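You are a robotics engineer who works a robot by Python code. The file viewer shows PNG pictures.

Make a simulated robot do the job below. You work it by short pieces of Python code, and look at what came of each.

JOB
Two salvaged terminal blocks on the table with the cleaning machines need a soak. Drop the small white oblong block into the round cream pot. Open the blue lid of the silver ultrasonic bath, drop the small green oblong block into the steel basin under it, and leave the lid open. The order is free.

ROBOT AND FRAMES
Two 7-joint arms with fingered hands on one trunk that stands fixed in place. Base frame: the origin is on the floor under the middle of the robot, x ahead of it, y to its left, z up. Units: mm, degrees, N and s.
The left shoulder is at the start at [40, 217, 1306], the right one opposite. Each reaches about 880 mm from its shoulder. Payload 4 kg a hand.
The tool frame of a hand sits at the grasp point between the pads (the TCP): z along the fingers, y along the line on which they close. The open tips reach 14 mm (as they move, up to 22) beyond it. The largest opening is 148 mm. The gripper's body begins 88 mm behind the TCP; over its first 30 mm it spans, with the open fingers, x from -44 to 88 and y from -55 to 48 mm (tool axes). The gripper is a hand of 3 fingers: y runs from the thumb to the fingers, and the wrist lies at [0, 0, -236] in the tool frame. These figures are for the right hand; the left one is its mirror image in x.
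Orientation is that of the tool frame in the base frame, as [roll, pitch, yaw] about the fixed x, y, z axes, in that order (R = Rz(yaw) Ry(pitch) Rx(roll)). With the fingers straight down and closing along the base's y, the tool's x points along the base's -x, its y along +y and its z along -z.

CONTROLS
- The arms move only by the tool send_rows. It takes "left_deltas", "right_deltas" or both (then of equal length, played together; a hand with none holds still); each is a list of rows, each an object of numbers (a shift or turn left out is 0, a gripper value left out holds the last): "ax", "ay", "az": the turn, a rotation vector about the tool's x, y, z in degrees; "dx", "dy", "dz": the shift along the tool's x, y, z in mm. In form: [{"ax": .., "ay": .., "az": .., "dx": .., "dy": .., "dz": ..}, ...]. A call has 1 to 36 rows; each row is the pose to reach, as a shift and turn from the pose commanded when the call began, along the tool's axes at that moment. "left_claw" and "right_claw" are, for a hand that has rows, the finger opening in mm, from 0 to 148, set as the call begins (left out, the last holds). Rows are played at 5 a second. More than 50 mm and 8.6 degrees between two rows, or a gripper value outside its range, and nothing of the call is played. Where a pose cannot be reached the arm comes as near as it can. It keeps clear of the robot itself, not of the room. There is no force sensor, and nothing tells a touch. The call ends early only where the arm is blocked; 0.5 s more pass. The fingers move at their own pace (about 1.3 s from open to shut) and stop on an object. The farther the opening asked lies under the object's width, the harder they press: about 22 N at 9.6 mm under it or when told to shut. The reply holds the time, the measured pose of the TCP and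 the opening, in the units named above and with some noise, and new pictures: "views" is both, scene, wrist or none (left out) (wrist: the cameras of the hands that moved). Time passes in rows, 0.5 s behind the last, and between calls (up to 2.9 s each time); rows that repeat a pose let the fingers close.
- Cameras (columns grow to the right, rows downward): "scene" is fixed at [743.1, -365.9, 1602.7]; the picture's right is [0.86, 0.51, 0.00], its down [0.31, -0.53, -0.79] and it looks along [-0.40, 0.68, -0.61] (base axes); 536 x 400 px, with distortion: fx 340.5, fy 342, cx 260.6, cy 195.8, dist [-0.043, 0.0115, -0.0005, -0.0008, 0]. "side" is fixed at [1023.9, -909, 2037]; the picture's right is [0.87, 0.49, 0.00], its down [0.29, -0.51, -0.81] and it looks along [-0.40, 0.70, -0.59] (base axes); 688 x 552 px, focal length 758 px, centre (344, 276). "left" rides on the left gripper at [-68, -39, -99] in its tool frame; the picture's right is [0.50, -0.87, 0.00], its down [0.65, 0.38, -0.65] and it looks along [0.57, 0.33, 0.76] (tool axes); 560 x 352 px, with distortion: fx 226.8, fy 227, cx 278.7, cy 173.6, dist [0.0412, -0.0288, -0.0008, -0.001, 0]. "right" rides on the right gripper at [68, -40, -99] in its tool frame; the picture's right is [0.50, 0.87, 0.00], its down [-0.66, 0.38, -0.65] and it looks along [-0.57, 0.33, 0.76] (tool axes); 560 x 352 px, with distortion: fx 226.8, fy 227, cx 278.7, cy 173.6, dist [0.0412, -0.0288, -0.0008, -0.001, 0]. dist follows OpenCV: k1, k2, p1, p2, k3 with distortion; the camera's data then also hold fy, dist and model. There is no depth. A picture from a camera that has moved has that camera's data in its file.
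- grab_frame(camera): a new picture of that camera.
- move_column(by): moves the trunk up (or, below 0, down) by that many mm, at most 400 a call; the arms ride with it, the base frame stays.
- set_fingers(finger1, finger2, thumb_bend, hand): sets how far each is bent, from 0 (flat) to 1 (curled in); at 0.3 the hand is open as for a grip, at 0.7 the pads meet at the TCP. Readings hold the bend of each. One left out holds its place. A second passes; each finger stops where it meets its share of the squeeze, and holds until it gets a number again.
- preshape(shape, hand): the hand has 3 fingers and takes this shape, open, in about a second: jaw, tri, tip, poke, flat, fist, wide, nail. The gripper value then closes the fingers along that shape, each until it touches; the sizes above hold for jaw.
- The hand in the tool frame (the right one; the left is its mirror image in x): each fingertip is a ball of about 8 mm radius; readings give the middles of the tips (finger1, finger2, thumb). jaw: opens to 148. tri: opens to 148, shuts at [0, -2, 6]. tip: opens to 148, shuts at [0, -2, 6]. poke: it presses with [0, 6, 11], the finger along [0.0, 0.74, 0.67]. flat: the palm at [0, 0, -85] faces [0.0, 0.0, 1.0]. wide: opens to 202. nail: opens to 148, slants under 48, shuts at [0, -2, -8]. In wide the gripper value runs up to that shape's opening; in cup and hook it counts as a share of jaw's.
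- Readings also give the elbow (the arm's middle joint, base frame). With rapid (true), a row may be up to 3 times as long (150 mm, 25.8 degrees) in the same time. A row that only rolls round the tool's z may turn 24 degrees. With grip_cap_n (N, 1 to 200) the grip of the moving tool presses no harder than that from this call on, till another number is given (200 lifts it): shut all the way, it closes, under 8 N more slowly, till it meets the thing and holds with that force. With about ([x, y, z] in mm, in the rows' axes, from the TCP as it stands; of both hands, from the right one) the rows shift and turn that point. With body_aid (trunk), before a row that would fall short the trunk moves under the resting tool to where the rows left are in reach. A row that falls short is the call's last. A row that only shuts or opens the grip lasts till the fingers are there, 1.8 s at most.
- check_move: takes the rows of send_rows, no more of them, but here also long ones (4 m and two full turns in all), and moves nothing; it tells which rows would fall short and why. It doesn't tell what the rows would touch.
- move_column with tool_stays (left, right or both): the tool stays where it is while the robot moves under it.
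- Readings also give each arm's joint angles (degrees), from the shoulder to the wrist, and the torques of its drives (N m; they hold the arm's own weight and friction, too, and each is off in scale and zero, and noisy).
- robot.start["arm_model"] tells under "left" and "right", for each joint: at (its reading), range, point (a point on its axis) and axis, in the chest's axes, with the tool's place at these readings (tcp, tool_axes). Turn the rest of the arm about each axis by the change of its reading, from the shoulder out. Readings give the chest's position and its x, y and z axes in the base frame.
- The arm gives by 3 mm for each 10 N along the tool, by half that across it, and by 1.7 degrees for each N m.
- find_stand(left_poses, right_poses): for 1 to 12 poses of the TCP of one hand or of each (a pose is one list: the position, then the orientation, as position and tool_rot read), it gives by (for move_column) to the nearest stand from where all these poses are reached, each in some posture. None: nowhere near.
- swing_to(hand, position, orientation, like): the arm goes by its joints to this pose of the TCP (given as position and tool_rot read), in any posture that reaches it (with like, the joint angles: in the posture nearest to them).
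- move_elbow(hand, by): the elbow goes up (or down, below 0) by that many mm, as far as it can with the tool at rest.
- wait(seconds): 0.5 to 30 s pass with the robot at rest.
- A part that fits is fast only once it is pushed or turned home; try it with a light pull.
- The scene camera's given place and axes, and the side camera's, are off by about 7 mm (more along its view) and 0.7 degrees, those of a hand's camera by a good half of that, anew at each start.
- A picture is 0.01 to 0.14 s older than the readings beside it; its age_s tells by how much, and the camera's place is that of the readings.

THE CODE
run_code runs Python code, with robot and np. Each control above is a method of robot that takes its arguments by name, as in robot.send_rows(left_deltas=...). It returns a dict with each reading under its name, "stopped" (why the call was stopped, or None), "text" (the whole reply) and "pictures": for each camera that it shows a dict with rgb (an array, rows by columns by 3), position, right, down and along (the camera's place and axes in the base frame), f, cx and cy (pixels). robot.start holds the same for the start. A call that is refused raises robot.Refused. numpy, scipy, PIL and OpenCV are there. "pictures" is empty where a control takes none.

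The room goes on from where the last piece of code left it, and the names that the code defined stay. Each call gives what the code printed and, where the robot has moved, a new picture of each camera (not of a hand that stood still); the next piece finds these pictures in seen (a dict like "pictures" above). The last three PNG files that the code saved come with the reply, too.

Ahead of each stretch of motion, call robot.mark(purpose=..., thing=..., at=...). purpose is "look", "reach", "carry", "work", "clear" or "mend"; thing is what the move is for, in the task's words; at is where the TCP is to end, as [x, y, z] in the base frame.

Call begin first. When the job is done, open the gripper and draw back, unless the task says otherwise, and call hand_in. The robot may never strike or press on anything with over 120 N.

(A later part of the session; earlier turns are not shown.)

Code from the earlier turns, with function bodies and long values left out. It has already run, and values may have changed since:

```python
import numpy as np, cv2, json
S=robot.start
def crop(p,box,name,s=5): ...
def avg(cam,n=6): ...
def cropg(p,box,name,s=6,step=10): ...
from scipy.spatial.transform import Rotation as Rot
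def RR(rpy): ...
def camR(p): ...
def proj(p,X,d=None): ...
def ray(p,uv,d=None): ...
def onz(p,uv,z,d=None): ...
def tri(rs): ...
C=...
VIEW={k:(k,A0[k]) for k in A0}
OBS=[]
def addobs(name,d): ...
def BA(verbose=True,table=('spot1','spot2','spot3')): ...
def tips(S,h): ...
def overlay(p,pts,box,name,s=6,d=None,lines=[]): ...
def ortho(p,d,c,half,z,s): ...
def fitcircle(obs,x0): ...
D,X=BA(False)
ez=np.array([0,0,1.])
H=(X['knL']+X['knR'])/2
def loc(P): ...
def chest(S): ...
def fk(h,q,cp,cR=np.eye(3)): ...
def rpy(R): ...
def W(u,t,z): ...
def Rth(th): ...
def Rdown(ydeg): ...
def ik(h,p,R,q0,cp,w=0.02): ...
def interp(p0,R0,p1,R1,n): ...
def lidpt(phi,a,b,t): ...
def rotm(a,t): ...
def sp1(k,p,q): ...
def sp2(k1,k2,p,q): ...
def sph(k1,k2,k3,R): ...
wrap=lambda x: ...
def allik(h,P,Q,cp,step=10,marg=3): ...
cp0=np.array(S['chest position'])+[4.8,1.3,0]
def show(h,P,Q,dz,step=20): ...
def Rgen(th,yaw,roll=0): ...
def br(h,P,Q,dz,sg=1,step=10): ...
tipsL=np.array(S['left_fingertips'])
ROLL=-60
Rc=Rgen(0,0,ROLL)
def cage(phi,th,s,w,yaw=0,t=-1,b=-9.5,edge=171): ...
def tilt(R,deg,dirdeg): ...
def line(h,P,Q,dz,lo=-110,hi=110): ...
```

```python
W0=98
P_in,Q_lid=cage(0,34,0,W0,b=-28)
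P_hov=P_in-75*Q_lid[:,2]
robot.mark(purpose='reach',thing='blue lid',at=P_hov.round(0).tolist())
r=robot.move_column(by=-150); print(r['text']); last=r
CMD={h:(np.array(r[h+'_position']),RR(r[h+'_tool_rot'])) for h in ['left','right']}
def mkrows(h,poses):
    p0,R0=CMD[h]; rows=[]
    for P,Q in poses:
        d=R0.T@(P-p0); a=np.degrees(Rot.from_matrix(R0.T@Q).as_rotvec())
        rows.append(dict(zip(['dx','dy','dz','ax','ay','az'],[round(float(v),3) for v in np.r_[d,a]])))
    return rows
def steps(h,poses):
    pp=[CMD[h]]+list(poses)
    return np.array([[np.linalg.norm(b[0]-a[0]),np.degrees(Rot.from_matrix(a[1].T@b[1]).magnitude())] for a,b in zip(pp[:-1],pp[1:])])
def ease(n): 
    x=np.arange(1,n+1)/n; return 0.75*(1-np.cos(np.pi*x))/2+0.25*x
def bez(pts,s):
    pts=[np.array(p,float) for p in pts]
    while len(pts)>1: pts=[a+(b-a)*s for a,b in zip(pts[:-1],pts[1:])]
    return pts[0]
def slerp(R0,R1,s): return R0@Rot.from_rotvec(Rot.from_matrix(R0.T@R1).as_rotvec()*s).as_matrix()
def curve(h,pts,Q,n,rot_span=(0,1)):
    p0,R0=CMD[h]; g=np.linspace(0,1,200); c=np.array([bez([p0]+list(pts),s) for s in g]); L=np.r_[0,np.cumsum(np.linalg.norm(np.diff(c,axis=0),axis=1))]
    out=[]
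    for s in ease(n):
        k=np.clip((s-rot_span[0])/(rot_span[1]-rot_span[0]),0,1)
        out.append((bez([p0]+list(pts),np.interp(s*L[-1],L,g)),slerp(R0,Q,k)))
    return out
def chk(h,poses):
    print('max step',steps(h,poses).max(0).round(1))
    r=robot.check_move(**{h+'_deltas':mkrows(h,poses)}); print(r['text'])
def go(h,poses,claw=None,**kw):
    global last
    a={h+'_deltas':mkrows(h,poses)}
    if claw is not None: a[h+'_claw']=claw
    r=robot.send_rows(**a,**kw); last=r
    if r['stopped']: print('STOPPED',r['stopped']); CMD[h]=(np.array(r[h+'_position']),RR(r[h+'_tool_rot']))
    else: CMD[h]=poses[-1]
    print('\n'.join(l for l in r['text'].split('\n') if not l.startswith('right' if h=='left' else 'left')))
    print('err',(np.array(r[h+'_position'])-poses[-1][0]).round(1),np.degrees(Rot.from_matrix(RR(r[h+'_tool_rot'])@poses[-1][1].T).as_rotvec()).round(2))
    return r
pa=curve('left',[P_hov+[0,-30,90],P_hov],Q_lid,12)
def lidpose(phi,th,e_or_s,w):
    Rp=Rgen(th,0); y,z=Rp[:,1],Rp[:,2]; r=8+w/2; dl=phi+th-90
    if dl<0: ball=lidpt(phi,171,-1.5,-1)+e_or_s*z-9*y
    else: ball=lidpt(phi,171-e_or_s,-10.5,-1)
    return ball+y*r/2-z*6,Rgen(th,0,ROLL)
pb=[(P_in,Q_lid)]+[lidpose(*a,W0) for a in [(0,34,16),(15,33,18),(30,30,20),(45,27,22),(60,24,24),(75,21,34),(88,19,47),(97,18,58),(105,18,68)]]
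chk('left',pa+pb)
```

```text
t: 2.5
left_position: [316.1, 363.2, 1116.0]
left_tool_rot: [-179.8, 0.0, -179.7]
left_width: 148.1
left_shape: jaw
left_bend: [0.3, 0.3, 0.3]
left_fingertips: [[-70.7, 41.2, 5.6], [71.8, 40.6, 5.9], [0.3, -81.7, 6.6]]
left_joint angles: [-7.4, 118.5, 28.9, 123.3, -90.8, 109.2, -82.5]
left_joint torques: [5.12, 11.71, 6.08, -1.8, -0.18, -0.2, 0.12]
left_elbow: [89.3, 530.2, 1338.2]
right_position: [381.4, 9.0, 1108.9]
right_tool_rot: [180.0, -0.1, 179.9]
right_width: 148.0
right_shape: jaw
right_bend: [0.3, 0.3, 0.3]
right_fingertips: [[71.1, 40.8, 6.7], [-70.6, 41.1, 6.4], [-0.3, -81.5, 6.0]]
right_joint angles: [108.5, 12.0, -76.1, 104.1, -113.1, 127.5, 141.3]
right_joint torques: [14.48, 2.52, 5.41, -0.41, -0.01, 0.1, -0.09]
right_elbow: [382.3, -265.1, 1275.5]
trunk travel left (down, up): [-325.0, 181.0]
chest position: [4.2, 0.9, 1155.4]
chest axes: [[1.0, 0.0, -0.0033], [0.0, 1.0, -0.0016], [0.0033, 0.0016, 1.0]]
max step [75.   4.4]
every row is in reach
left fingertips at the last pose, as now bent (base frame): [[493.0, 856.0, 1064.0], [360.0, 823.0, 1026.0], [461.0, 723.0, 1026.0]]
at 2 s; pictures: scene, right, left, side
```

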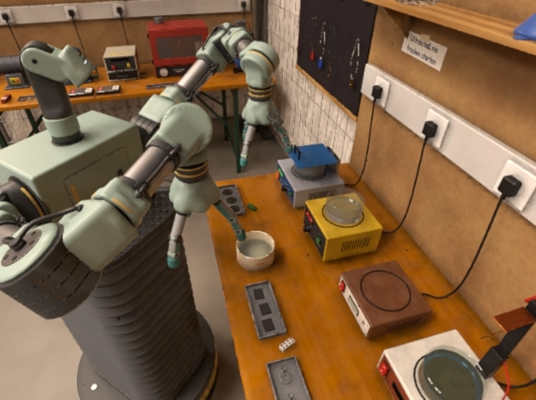

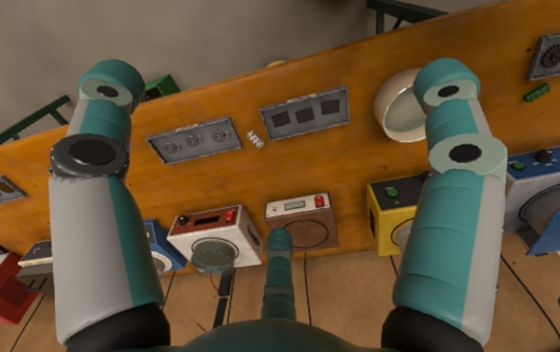

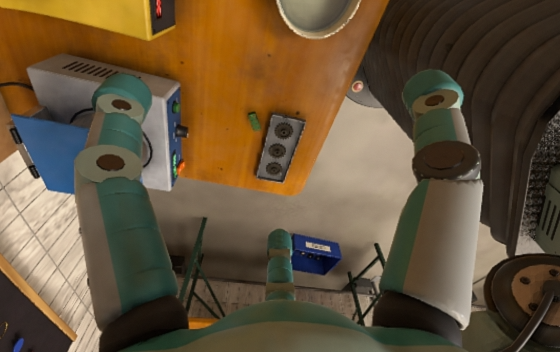

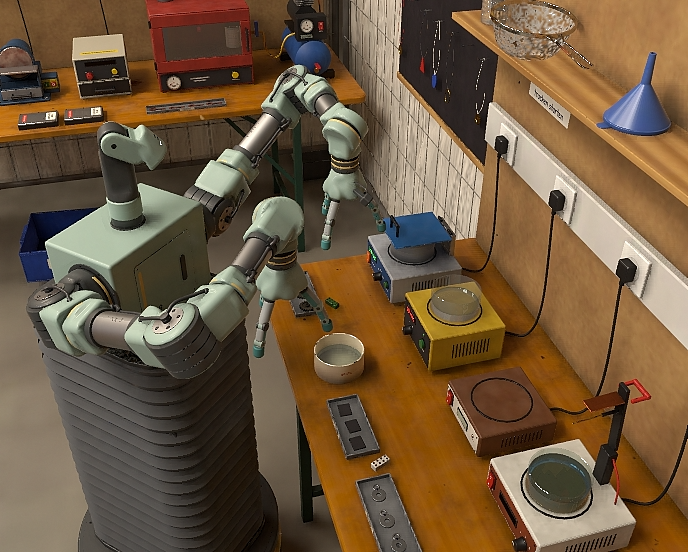

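```python
A1={c:robot.grab_frame(camera=c)['pictures'][c] for c in ['left','right']}
for c in A1: VIEW[c+'1']=(c,A1[c])
def predcrop(v,box,name,s,names=None):
    cam,p=VIEW[v]; cropg(p,box,name,s,10)
    for n in (names or X):
        uv=proj(p,X[n],D[cam])[0]; Y=(X[n]-p['position'])@p['along']
        if Y>0 and box[0]<uv[0]<box[2] and box[1]<uv[1]<box[3]: print(name,n,((uv-box[:2]+.5)*s).round(0))
predcrop('left1',(0,40,200,200),'a.png',6); C['l1a']=('left1',0,40,6)
predcrop('left1',(205,95,325,195),'b.png',10); C['l1b']=('left1',205,95,10)
predcrop('right1',(215,75,360,165),'c.png',9); C['r1a']=('right1',215,75,9)
```

```text
a.png lidFR [807. 590.]
a.png lidBR [ 68. 449.]
a.png lidBL [304. 903.]
a.png footR [742. 736.]
a.png footL [773. 871.]
a.png barR [677. 808.]
a.png barL [715. 960.]
a.png bathFR [986. 358.]
a.png bathFL [1025.  904.]
a.png bathBR [174. 174.]
a.png knR [110. 576.]
a.png knL [212. 788.]
b.png spot1 [927. 183.]
b.png spot2 [223. 342.]
b.png spot3 [167. 739.]
b.png gear1 [791. 361.]
b.png gear2 [723. 560.]
b.png gear3 [693. 737.]
b.png green [498. 274.]
c.png sq1 [1044.  291.]
c.png sq2 [815. 368.]
c.png sq3 [600. 402.]
c.png white [373. 596.]
c.png t2a [510. 593.]
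c.png t2b [411. 317.]
c.png t3a [246. 656.]
c.png t3b [136. 384.]
at 2 s; pictures: a.png, b.png, c.png
```

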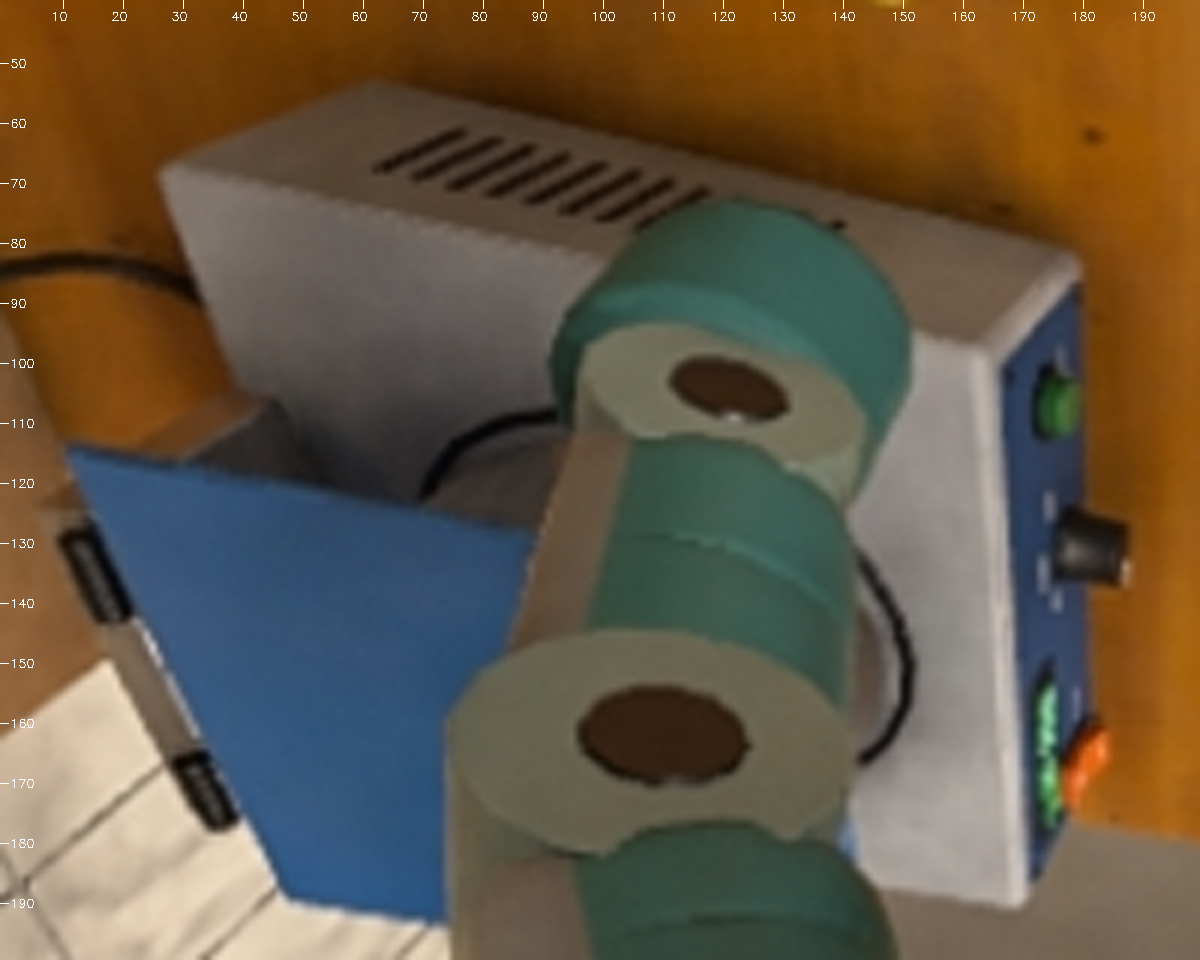

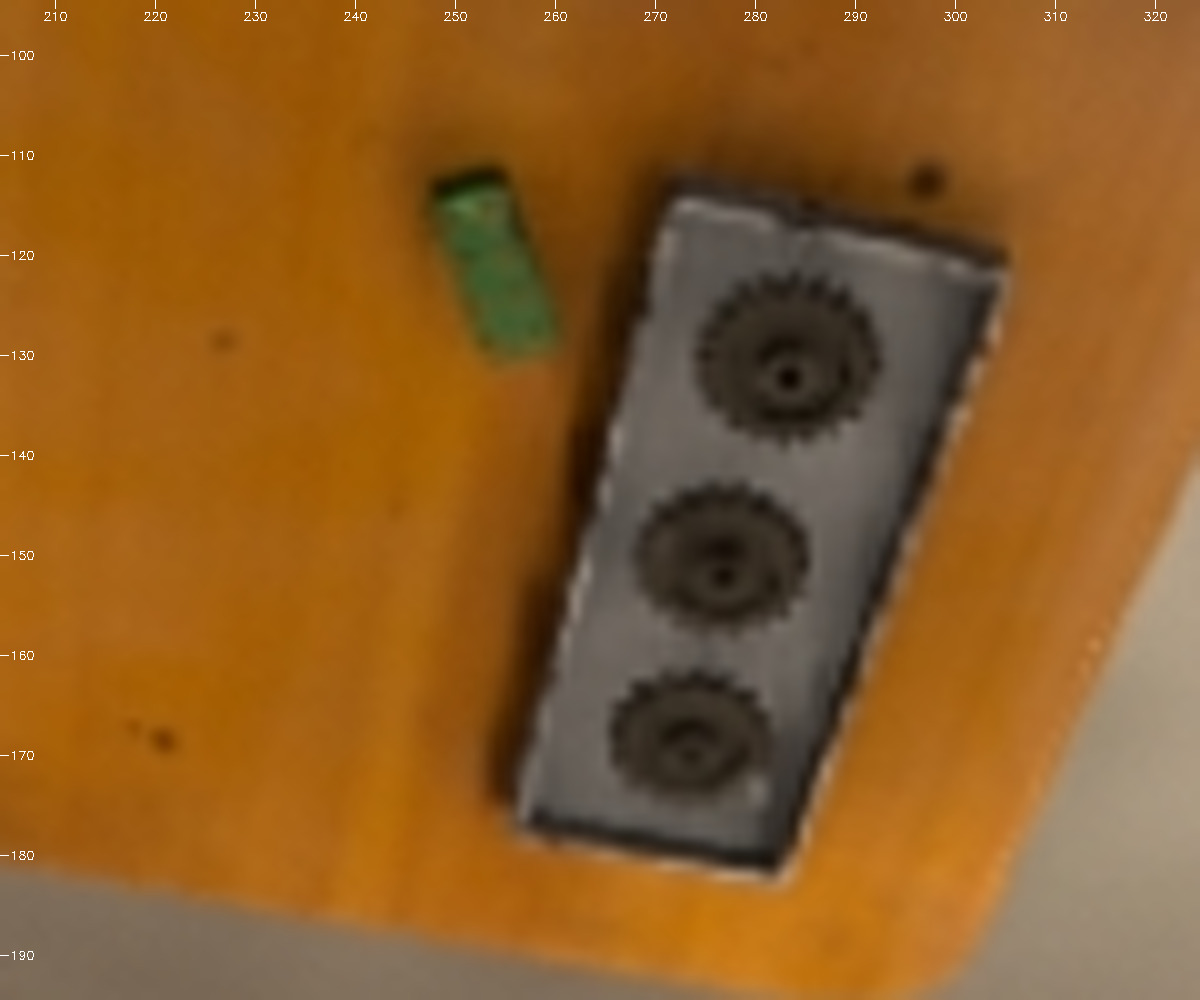

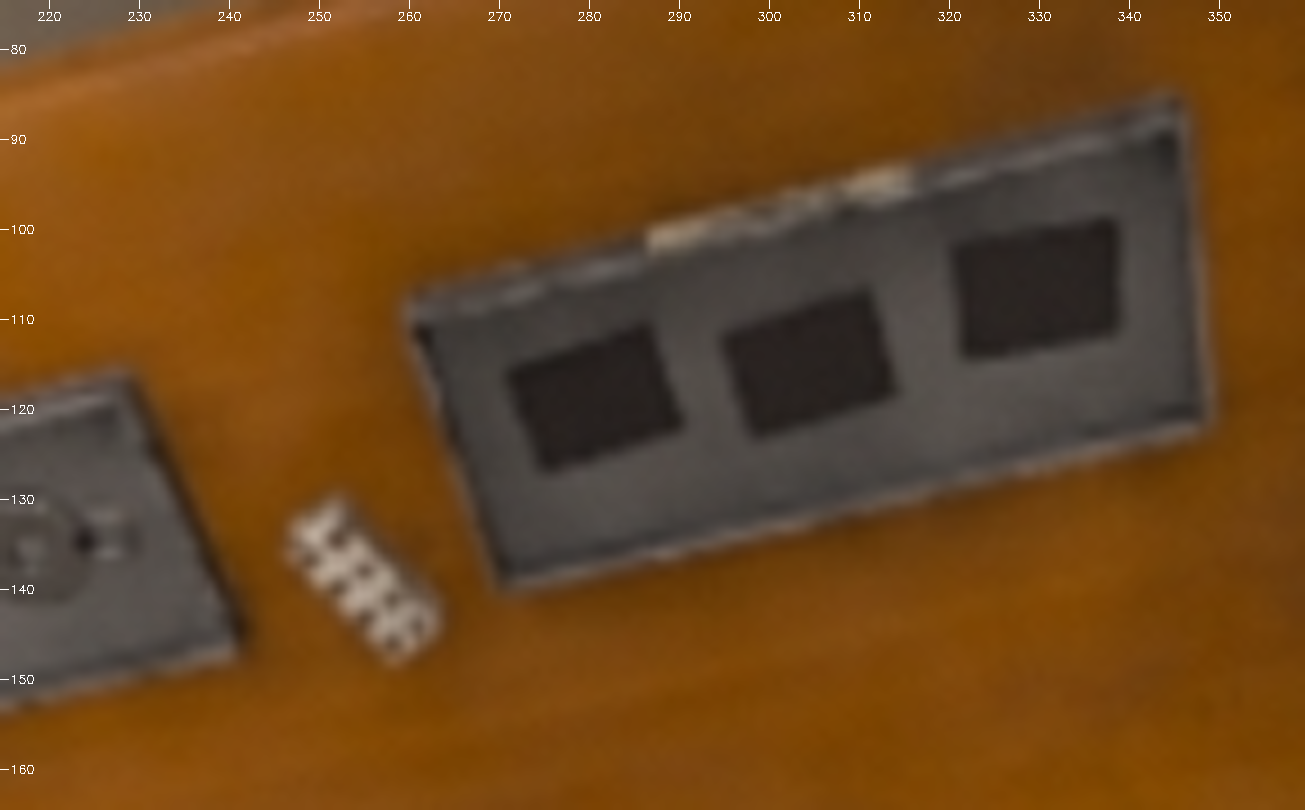

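```python
for n,uv in dict(lidBR=(66,450),lidBL=(287,903),bathFR=(982,354),bathFL=(1020,902),bathBR=(163,174),knR=(96,576),knL=(205,790)).items(): addobs(n,{'l1a':uv})
for n,uv in dict(spot1=(927,181),spot2=(223,341),spot3=(164,740),gear1=(789,358),gear2=(722,557),gear3=(691,737),green=(498,274)).items(): addobs(n,{'l1b':uv})
for n,uv in dict(sq1=(1036,290),sq2=(810,363),sq3=(595,398),white=(367,589),t2a=(502,590),t2b=(408,315),t3a=(242,652)).items(): addobs(n,{'r1a':uv})
D,X=BA(False)
print({k:v.round(2) for k,v in D.items()})
for n in ['lidFL','lidFR','lidBR','lidBL','footR','footL','barR','barL','knR','knL','bathFR','bathFL','bathBR','plug']: print(n,loc(X[n]).round(1))
for n in ['green','white','spot1']: print(n,X[n].round(1))
robot.mark(purpose='reach',thing='blue lid',at=P_hov.round(0).tolist())
pa=curve('left',[P_hov+[0,-30,90],P_hov],Q_lid,12); print(steps('left',pa).max(0),P_hov)
r=go('left',pa,claw=W0)
```

```text
{'scene': array([ 2.14,  0.67,  4.94,  0.1 ,  0.45, -0.28]), 'side': array([ 1.71, -2.11,  3.47, -0.03,  0.39, -0.53]), 'left': array([-1.76, -0.32, -5.43,  0.34, -0.13,  0.27]), 'right': array([ 2.42,  3.99,  3.99, -0.09, -0.42, -0.22])}
lidFL [-172.5   69.2  930.3]
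lidFR [-170.5  -77.4  929.3]
lidBR [-13.6 -77.9 931.4]
lidBL [ -8.3  74.3 928.3]
footR [-149.4  -28.6  933. ]
footL [-149.3   21.2  933.2]
barR [-150.6  -31.7  965.1]
barL [-150.7   21.6  967.1]
knR [-8.000e-01 -3.740e+01  9.264e+02]
knL [ -2.   30.5 928.6]
bathFR [-187.7 -111.1  855.7]
bathFL [-186.6  102.6  856.6]
bathBR [   9.5 -110.6  854.6]
plug [ 108.2  -36.  1171.6]
green [215.4 483.4 777.1]
white [579.2  62.4 782.3]
spot1 [182.8 396.  766.6]
[37.31740514  4.39771378] [272.26568815 633.14883685 981.08904113]
t: 6.1
left_position: [270.6, 632.9, 980.7]
left_tool_rot: [161.2, 29.0, -169.6]
left_width: 97.8
left_shape: jaw
left_bend: [0.44, 0.44, 0.44]
left_fingertips: [[-48.8, 28.0, 6.1], [49.1, 27.7, 5.8], [0.3, -57.5, 6.5]]
left_joint angles: [66.6, 119.9, -73.7, 127.4, -134.8, 72.8, -75.7]
left_joint torques: [-1.17, 6.84, 7.73, -0.31, -0.46, -0.37, 0.08]
left_elbow: [-99.1, 547.8, 1224.9]
left joints allow a turn about the tool's z of: [180.0, -290.0]
trunk travel left (down, up): [-325.0, 181.0]
chest position: [3.8, 1.9, 1152.9]
chest axes: [[1.0, 0.0, -0.0026], [0.0, 1.0, -0.0021], [0.0026, 0.0021, 1.0]]
err [-1.7 -0.2 -0.4] [ 0.15 -0.01 -0.27]
at 6 s; pictures: scene, left, side
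```

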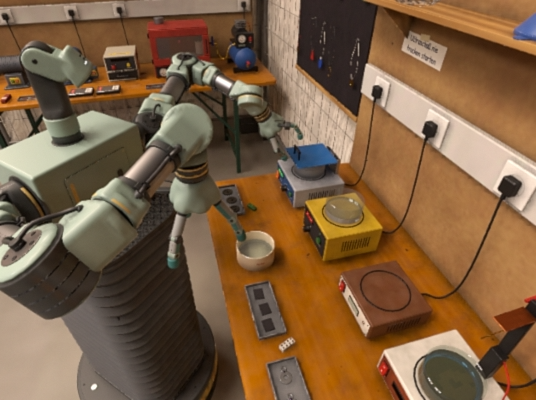

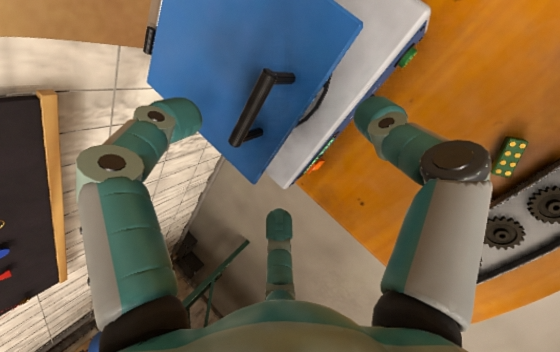

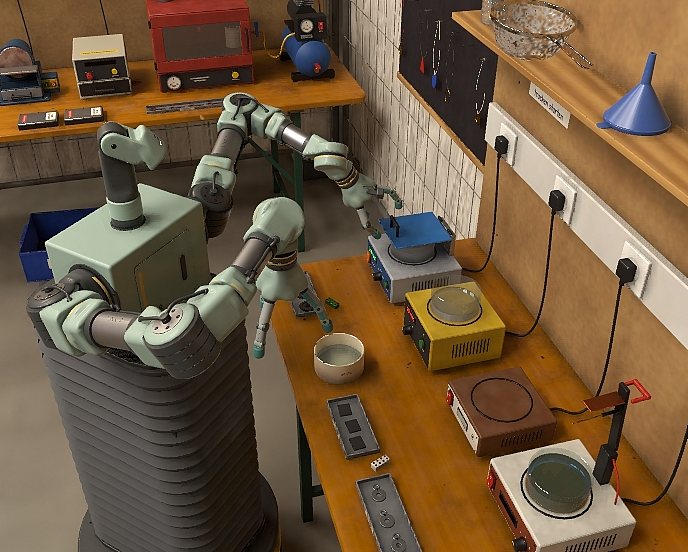

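```python
VIEW['left2']=('left',robot.grab_frame(camera='left')['pictures']['left'])
predcrop('left2',(130,0,440,215),'a.png',4); C['l2a']=('left2',130,0,4)
predcrop('left2',(440,110,560,270),'b.png',7); C['l2b']=('left2',440,110,7)
ps=robot.grab_frame(camera='side')['pictures']['side']
overlay(ps,tips(last,'left'),(330,160,470,280),'c.png',8,D['side'])
print((( proj(VIEW['left2'][1],tips(last,'left'),D['left'])-[130,0]+.5)*4).round(0))
```

```text
a.png lidFL [498. 739.]
a.png lidFR [922.  90.]
a.png lidBL [ 62. 332.]
a.png footR [634. 307.]
a.png footL [511. 523.]
a.png barR [552. 289.]
a.png barL [409. 563.]
a.png bathFR [1196.   37.]
a.png bathFL [616. 751.]
a.png spot2 [1207.  585.]
a.png spot3 [923. 811.]
a.png knL [ 73. 155.]
b.png gear1 [787. 661.]
b.png gear2 [411. 855.]
b.png gear3 [ 136. 1032.]
b.png green [477. 335.]
[[234. 467.]
 [609. 876.]
 [990. 461.]]
at 6 s; pictures: a.png, b.png, c.png
```

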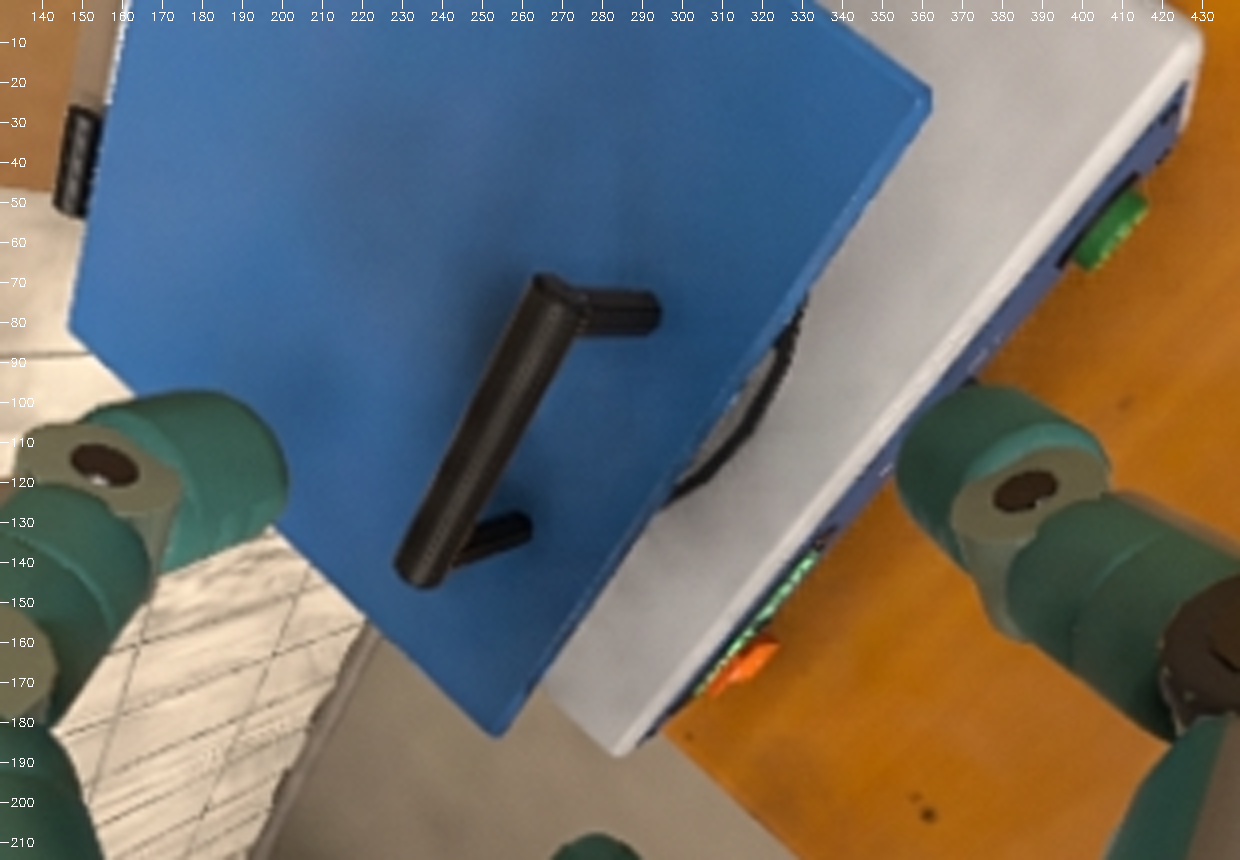

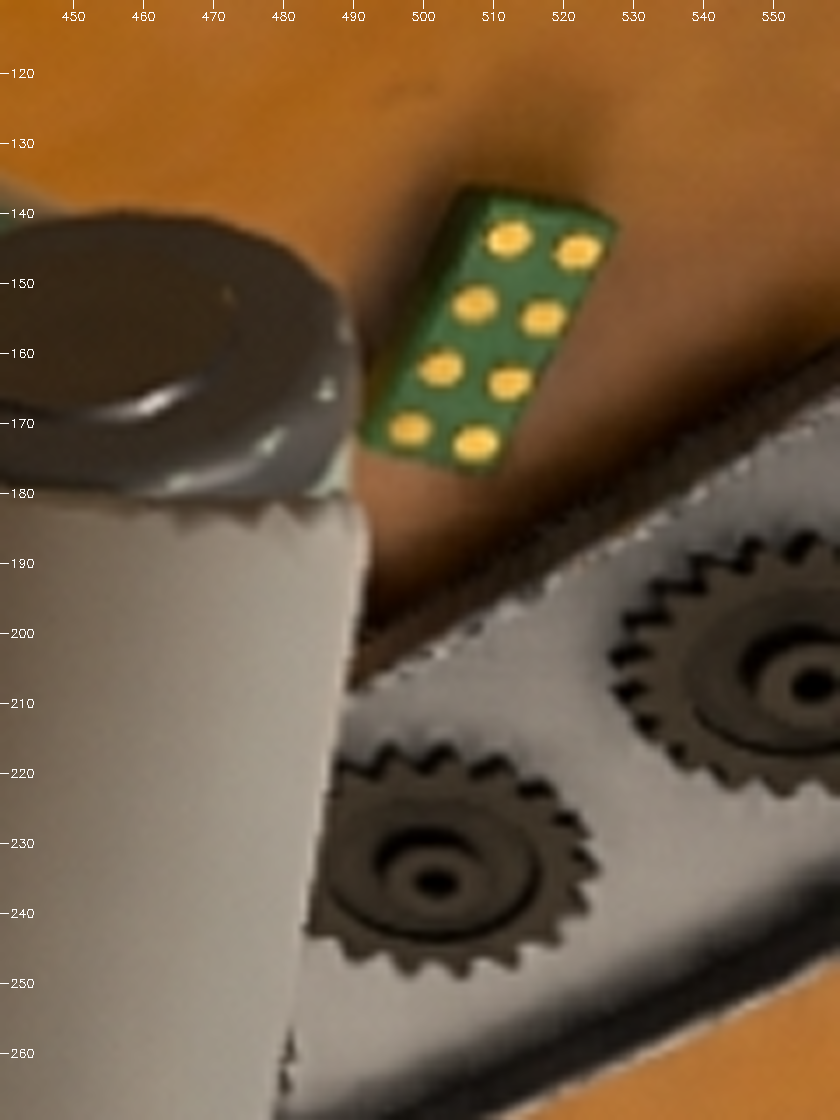

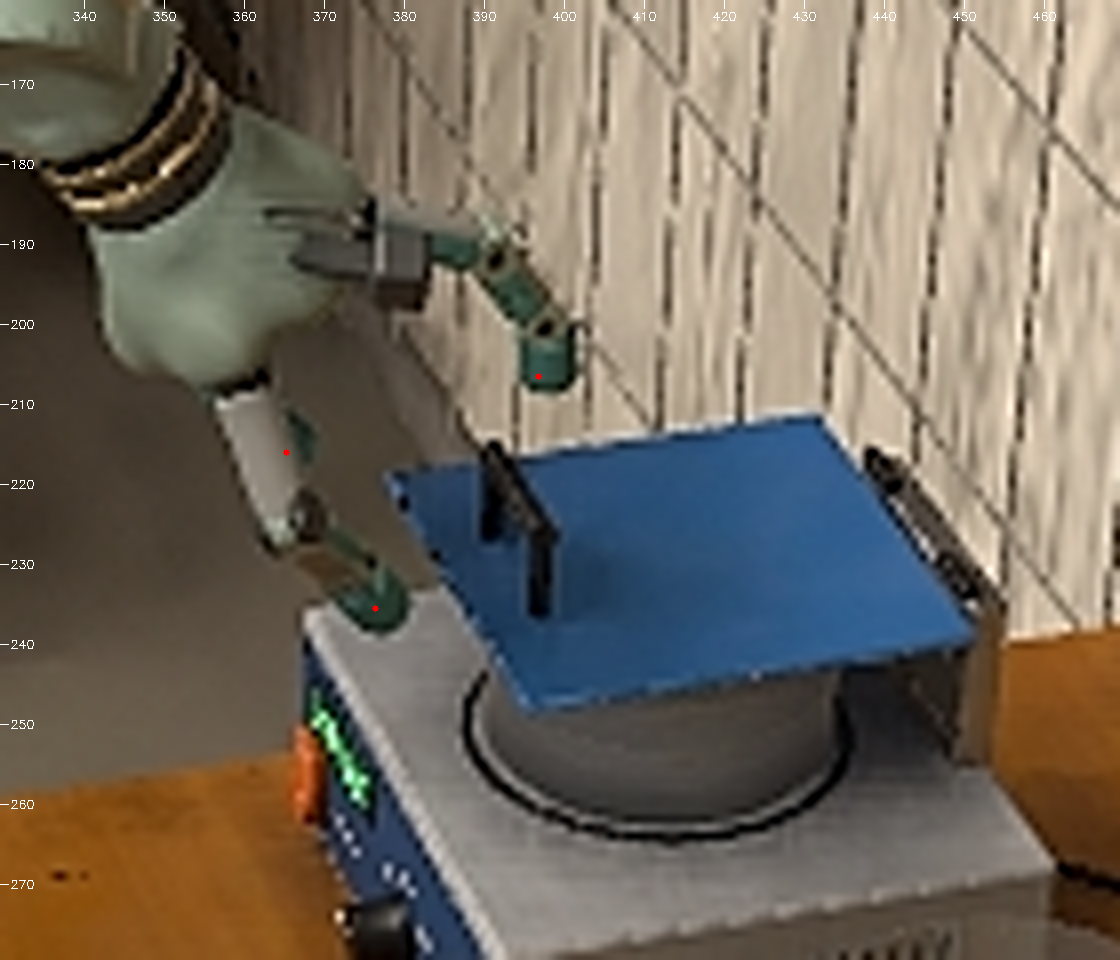

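```python
for n,uv in dict(lidFL=(494,738),lidFR=(922,90),lidBL=(68,330),footR=(645,313),footL=(518,527),barR=(556,297),barL=(420,565),bathFR=(1196,40),bathFL=(620,752),spot3=(928,815),knL=(78,161)).items(): addobs(n,{'l2a':uv})
addobs('green',{'l2b':(492,343)})
D,X=BA(False)
print({k:v.round(2) for k,v in D.items()})
for n in ['lidFL','lidFR','lidBR','lidBL','footR','footL','barR','barL','knR','knL','bathFR','bathFL','bathBR','plug']: print(n,loc(X[n]).round(1),[round(float(np.linalg.norm(proj(VIEW[v][1],X[n],D[VIEW[v][0]])[0]-uv)),1) for m,v,uv in OBS if m==n])
for n in ['green','white','spot1']: print(n,X[n].round(1),[round(float(np.linalg.norm(proj(VIEW[v][1],X[n],D[VIEW[v][0]])[0]-uv)),1) for m,v,uv in OBS if m==n])
def ballcirc(p,c,d,rad=8):
    v=c-np.array(p['position']); v/=np.linalg.norm(v); a=np.cross(v,[0.3,0.2,1]); a/=np.linalg.norm(a); b=np.cross(v,a)
    return [c+rad*(np.cos(t)*a+np.sin(t)*b) for t in np.linspace(0,2*np.pi,25)]
p=VIEW['left2'][1]; tp=tips(last,'left')
overlay(p,tp,(100,60,460,270),'a.png',4,D['left'],[ballcirc(p,c,D['left']) for c in tp])
overlay(p,tp,(100,60,460,270),'b.png',4,None,[ballcirc(p,c,None) for c in tp])
print([loc(c).round(1) for c in tp])
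```

```text
{'scene': array([ 2.44, -0.02,  5.28,  0.03,  0.42, -0.24]), 'side': array([ 2.39, -3.72,  3.85, -0.1 ,  0.36, -0.48]), 'left': array([-2.05, -1.08, -5.64,  0.37,  0.  ,  0.26]), 'right': array([ 2.47,  3.22,  4.68, -0.09, -0.44, -0.24])}
lidFL [-170.6   71.5  927.1] [0.4, 0.3, 1.0, 0.3]
lidFR [-169.9  -78.2  928.9] [0.2, 0.2, 1.5, 0.1]
lidBR [-14.3 -78.5 930.6] [0.5, 0.1, 0.4, 0.2]
lidBL [-10.5  71.4 928.5] [0.2, 0.2, 0.8, 0.6, 0.3]
footR [-150.8  -29.6  932.1] [0.4, 0.3, 0.3, 0.9, 0.3]
footL [-150.3   20.3  932.4] [0.4, 0.4, 0.4, 0.8, 0.1]
barR [-150.5  -31.4  963.5] [0.3, 0.2, 0.3, 0.2, 0.1]
barL [-152.3   19.7  966.9] [0.6, 0.3, 0.2, 0.2]
knR [ -1.4 -37.9 925.4] [0.1, 0.8, 0.6, 0.4]
knL [ -2.   30.8 927. ] [0.0, 0.5, 0.3, 0.2, 0.1, 0.1]
bathFR [-187.7 -111.9  855. ] [0.5, 0.6, 0.2, 0.3, 0.3]
bathFL [-187.7  100.4  856.8] [0.4, 0.1, 0.3, 0.3, 0.1]
bathBR [   8.8 -111.2  853.8] [0.4, 0.1, 0.4, 0.5]
plug [ 108.2  -36.  1170.2] [0.1, 0.2, 0.3]
green [215.8 481.3 778.1] [0.3, 0.3, 0.2, 0.1, 0.2, 0.3]
white [578.9  62.1 781.8] [0.0, 0.3, 0.2, 0.4]
spot1 [183.4 394.5 767. ] [0.2, 0.3, 0.2, 0.1, 0.1]
[array([-1.4400e+02, -4.0000e-01,  1.0072e+03]), array([-214.3,   48.7,  959.9]), array([-214.6,  -49.5,  959. ])]
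at 6 s; pictures: a.png, b.png
```

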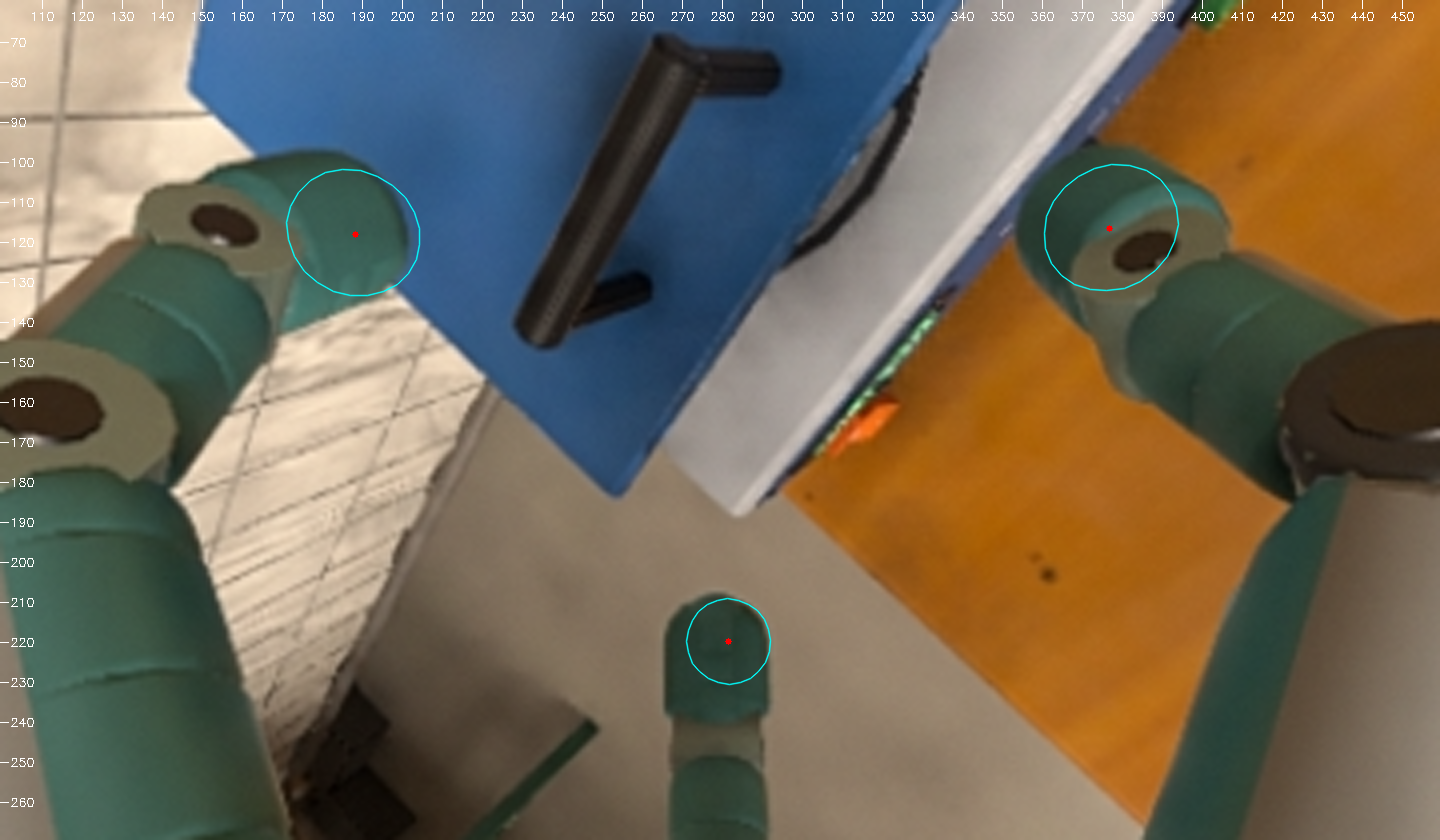

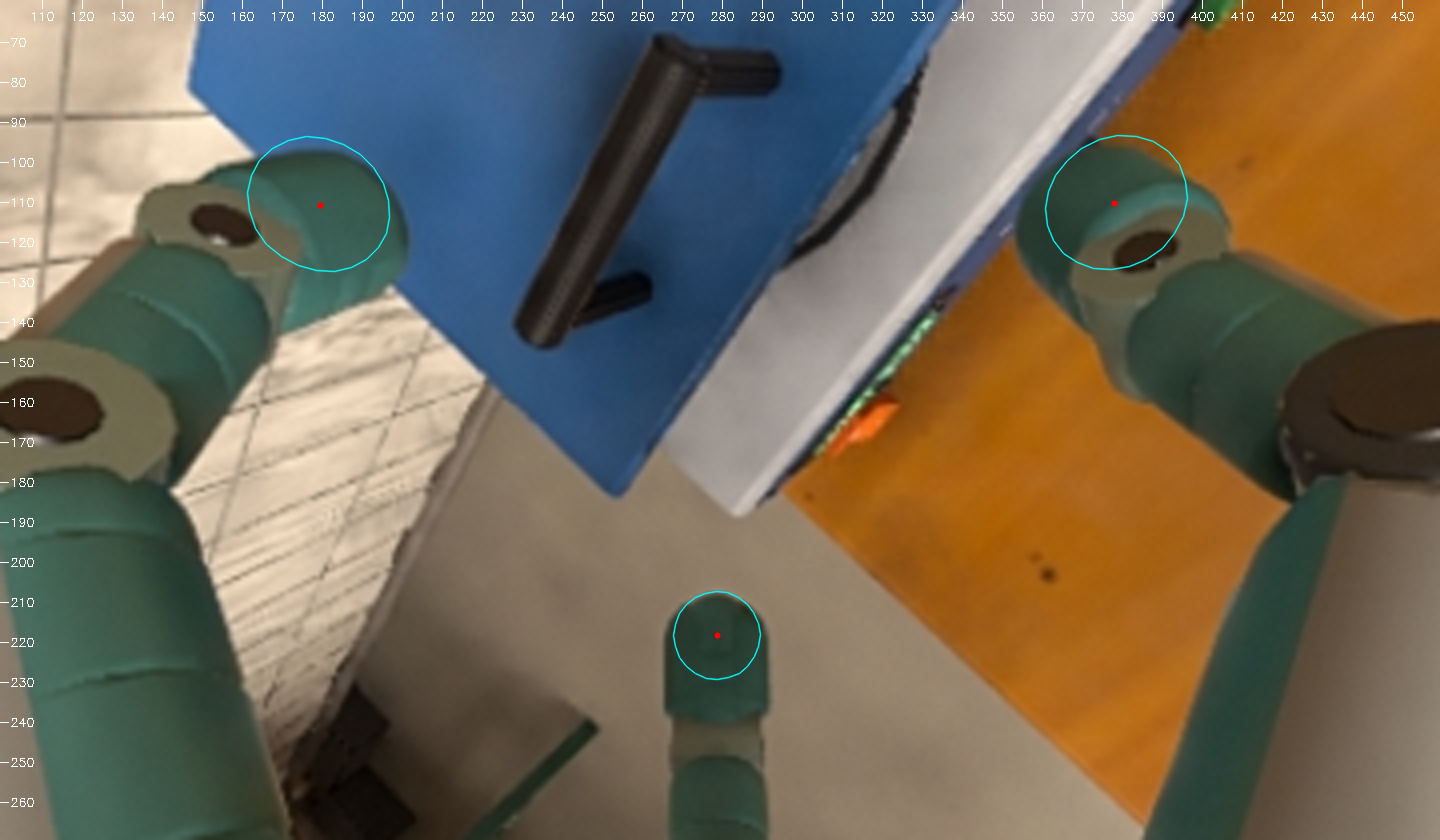

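```python
HU,HT,HZ,EDGE=-1.5,-3.5,926.7,168.8
def lidpt(phi,a,b,t=HT):
    f=np.radians(phi); return W(HU-a*np.cos(f)+b*np.sin(f),t,HZ+a*np.sin(f)+b*np.cos(f))
def fromball(ball,th,w):
    Rp=Rgen(th,0); return ball+Rp[:,1]*(8+w/2)/2-Rp[:,2]*6,Rgen(th,0,ROLL)
OFF=np.array([1.2,0.2,0.3])   # measured pose lies this much behind the commanded one
bp=[(-211.5,29.5),(-204,19),(-195,5),(-187,-8),(-180.5,-18),(-175,-24),(-170,-25),(-167,-24)]
pe=[]
for u,z in bp:
    P,Q=fromball(W(u,HT,HZ+z),34,W0); pe.append((P+OFF,Q))
print(steps('left',pe).round(1).T)
robot.mark(purpose='reach',thing='blue lid',at=pe[-1][0].round(0).tolist())
r=go('left',pe)
print([loc(c).round(1) for c in tips(r,'left')])
ps=robot.grab_frame(camera='side')['pictures']['side']
overlay(ps,tips(last,'left'),(330,170,470,290),'c.png',8,D['side'])
```

```text
[[ 5.5 12.9 16.6 15.3 11.9  8.1  5.1  3.2]
 [ 0.   0.   0.   0.   0.   0.   0.   0. ]]
t: 8.7
left_position: [305.9, 662.6, 925.6]
left_tool_rot: [161.2, 29.0, -169.6]
left_width: 98.1
left_shape: jaw
left_bend: [0.44, 0.44, 0.44]
left_fingertips: [[-48.8, 28.0, 6.1], [49.1, 27.7, 5.8], [0.3, -57.5, 6.5]]
left_joint angles: [66.8, 111.9, -82.0, 117.9, -139.0, 65.5, -71.8]
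left_joint torques: [0.65, 6.26, 8.4, 0.0, -0.71, -0.41, 0.15]
left_elbow: [-59.1, 568.4, 1198.0]
left joints allow a turn about the tool's z of: [180.0, -280.0]
trunk travel left (down, up): [-325.0, 181.0]
chest position: [3.3, 2.1, 1152.4]
chest axes: [[1.0, 0.0, -0.0028], [0.0, 1.0, -0.0023], [0.0028, 0.0023, 1.0]]
err [-1.5 -1.8  1.7] [ 0.15 -0.01 -0.27]
[array([-98.1,  -4.9, 952.1]), array([-168.4,   44.2,  904.8]), array([-168.7,  -53.9,  903.9])]
at 9 s; pictures: scene, left, side, c.png
```

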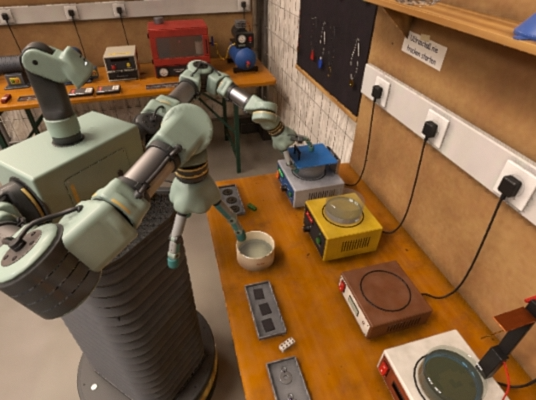

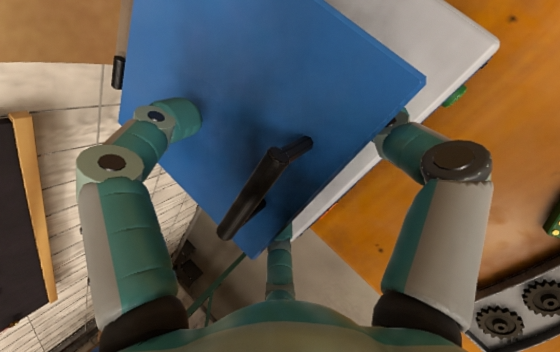

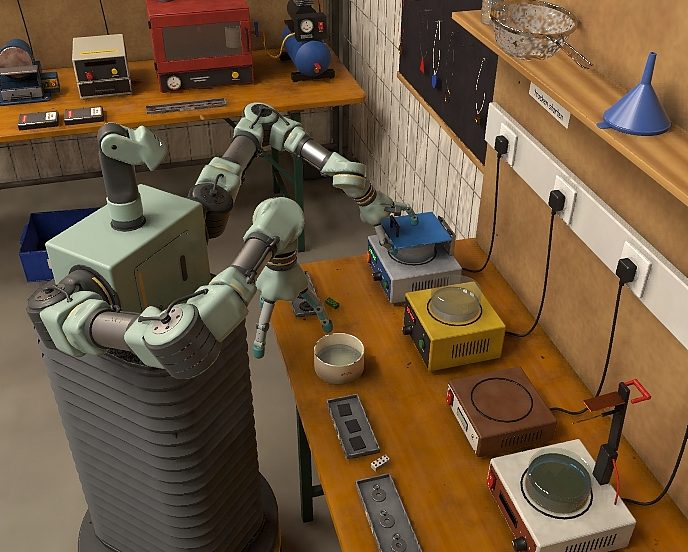

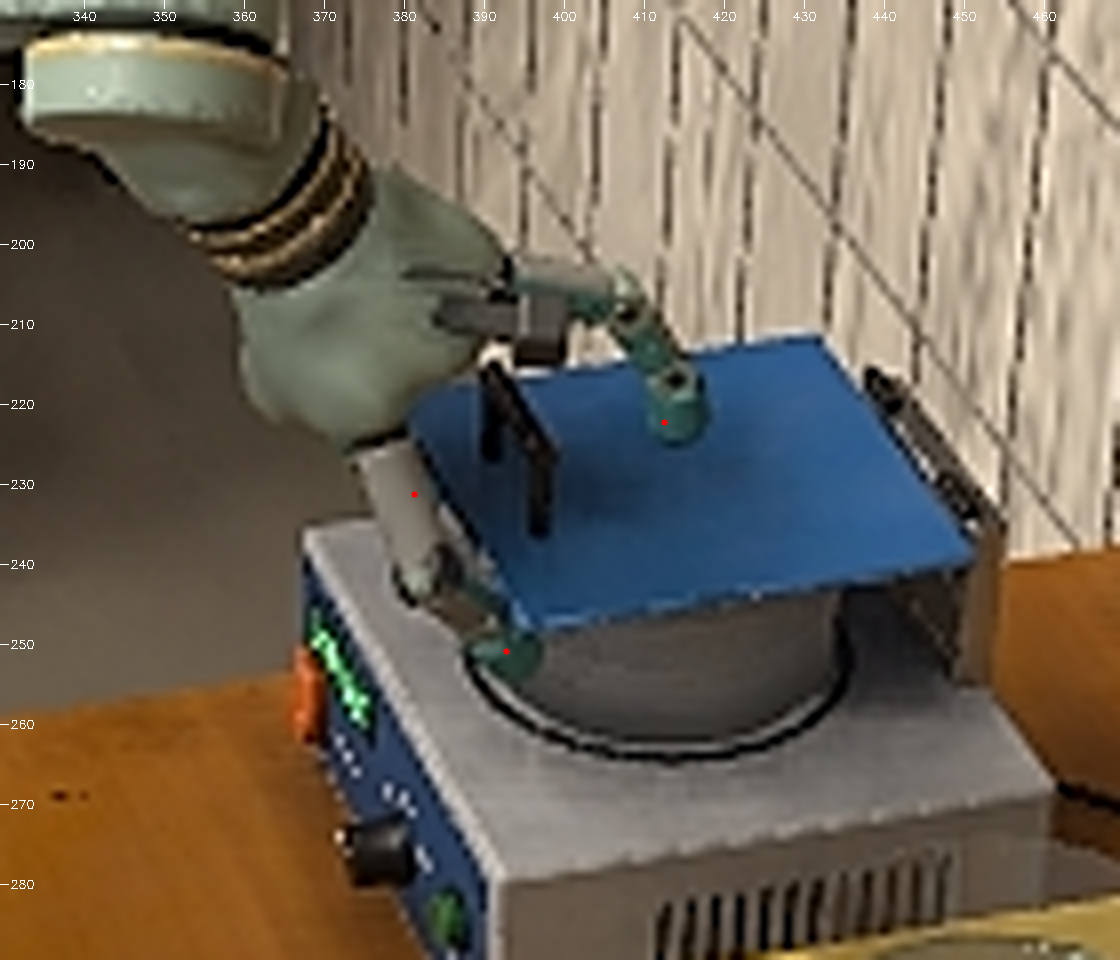

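```python
VIEW['left3']=('left',robot.grab_frame(camera='left')['pictures']['left'])
predcrop('left3',(100,20,520,280),'a.png',3); C['l3a']=('left3',100,20,3)
def liftpose(phi,w):
    th=np.interp(phi,[0,15,30,45,60,75,88,97,110],[34,33,30.5,27,24,21,19,18,19])
    s=np.interp(phi,[0,10,20,45,62,75,88,97,105],[4,7,10,17,24,34,45,55,65])
    b=np.interp(phi,[0,20,45,62],[-17,-14.5,-11.5,-10.5])
    return fromball(lidpt(phi,EDGE-s,b),th,w)
OFF=np.array([1.3,1.2,-0.5])
phis=[-1,1,4,8,13,19,25.5,32,39,46,53,60,66,71.5,76.5,80.5,83.5,85.5,86.5]
pl=[(liftpose(f,W0)[0]+OFF,liftpose(f,W0)[1]) for f in phis]
print(steps('left',pl).round(1).T)
chk('left',pl+[(liftpose(f,90)[0]+OFF,liftpose(f,90)[1]) for f in [92,97,102,106]])
```

```text
a.png lidFL [466. 724.]
a.png lidFR [980. 188.]
a.png lidBL [ 62. 312.]
a.png footR [630. 381.]
a.png footL [490. 556.]
a.png barR [544. 426.]
a.png barL [387. 654.]
a.png bathFR [1202.   82.]
a.png bathFL [577. 668.]
a.png spot2 [1121.  529.]
a.png spot3 [845. 694.]
a.png knL [ 64. 163.]
[[ 3.8  5.9  8.9 11.8 14.6 17.3 18.5 18.3 19.5 19.3 18.8 18.5 15.6 14.
  12.5  9.8  7.2  4.7  2.3]
 [ 0.   0.1  0.2  0.3  0.3  0.8  1.1  1.2  1.6  1.6  1.4  1.4  1.2  1.1
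   0.9  0.6  0.5  0.3  0.2]]
max step [19.5  1.6]
every row is in reach
left fingertips at the last pose, as now bent (base frame): [[478.0, 837.0, 1058.0], [386.0, 814.0, 1030.0], [456.0, 745.0, 1030.0]]
at 9 s; pictures: scene, side, a.png
```

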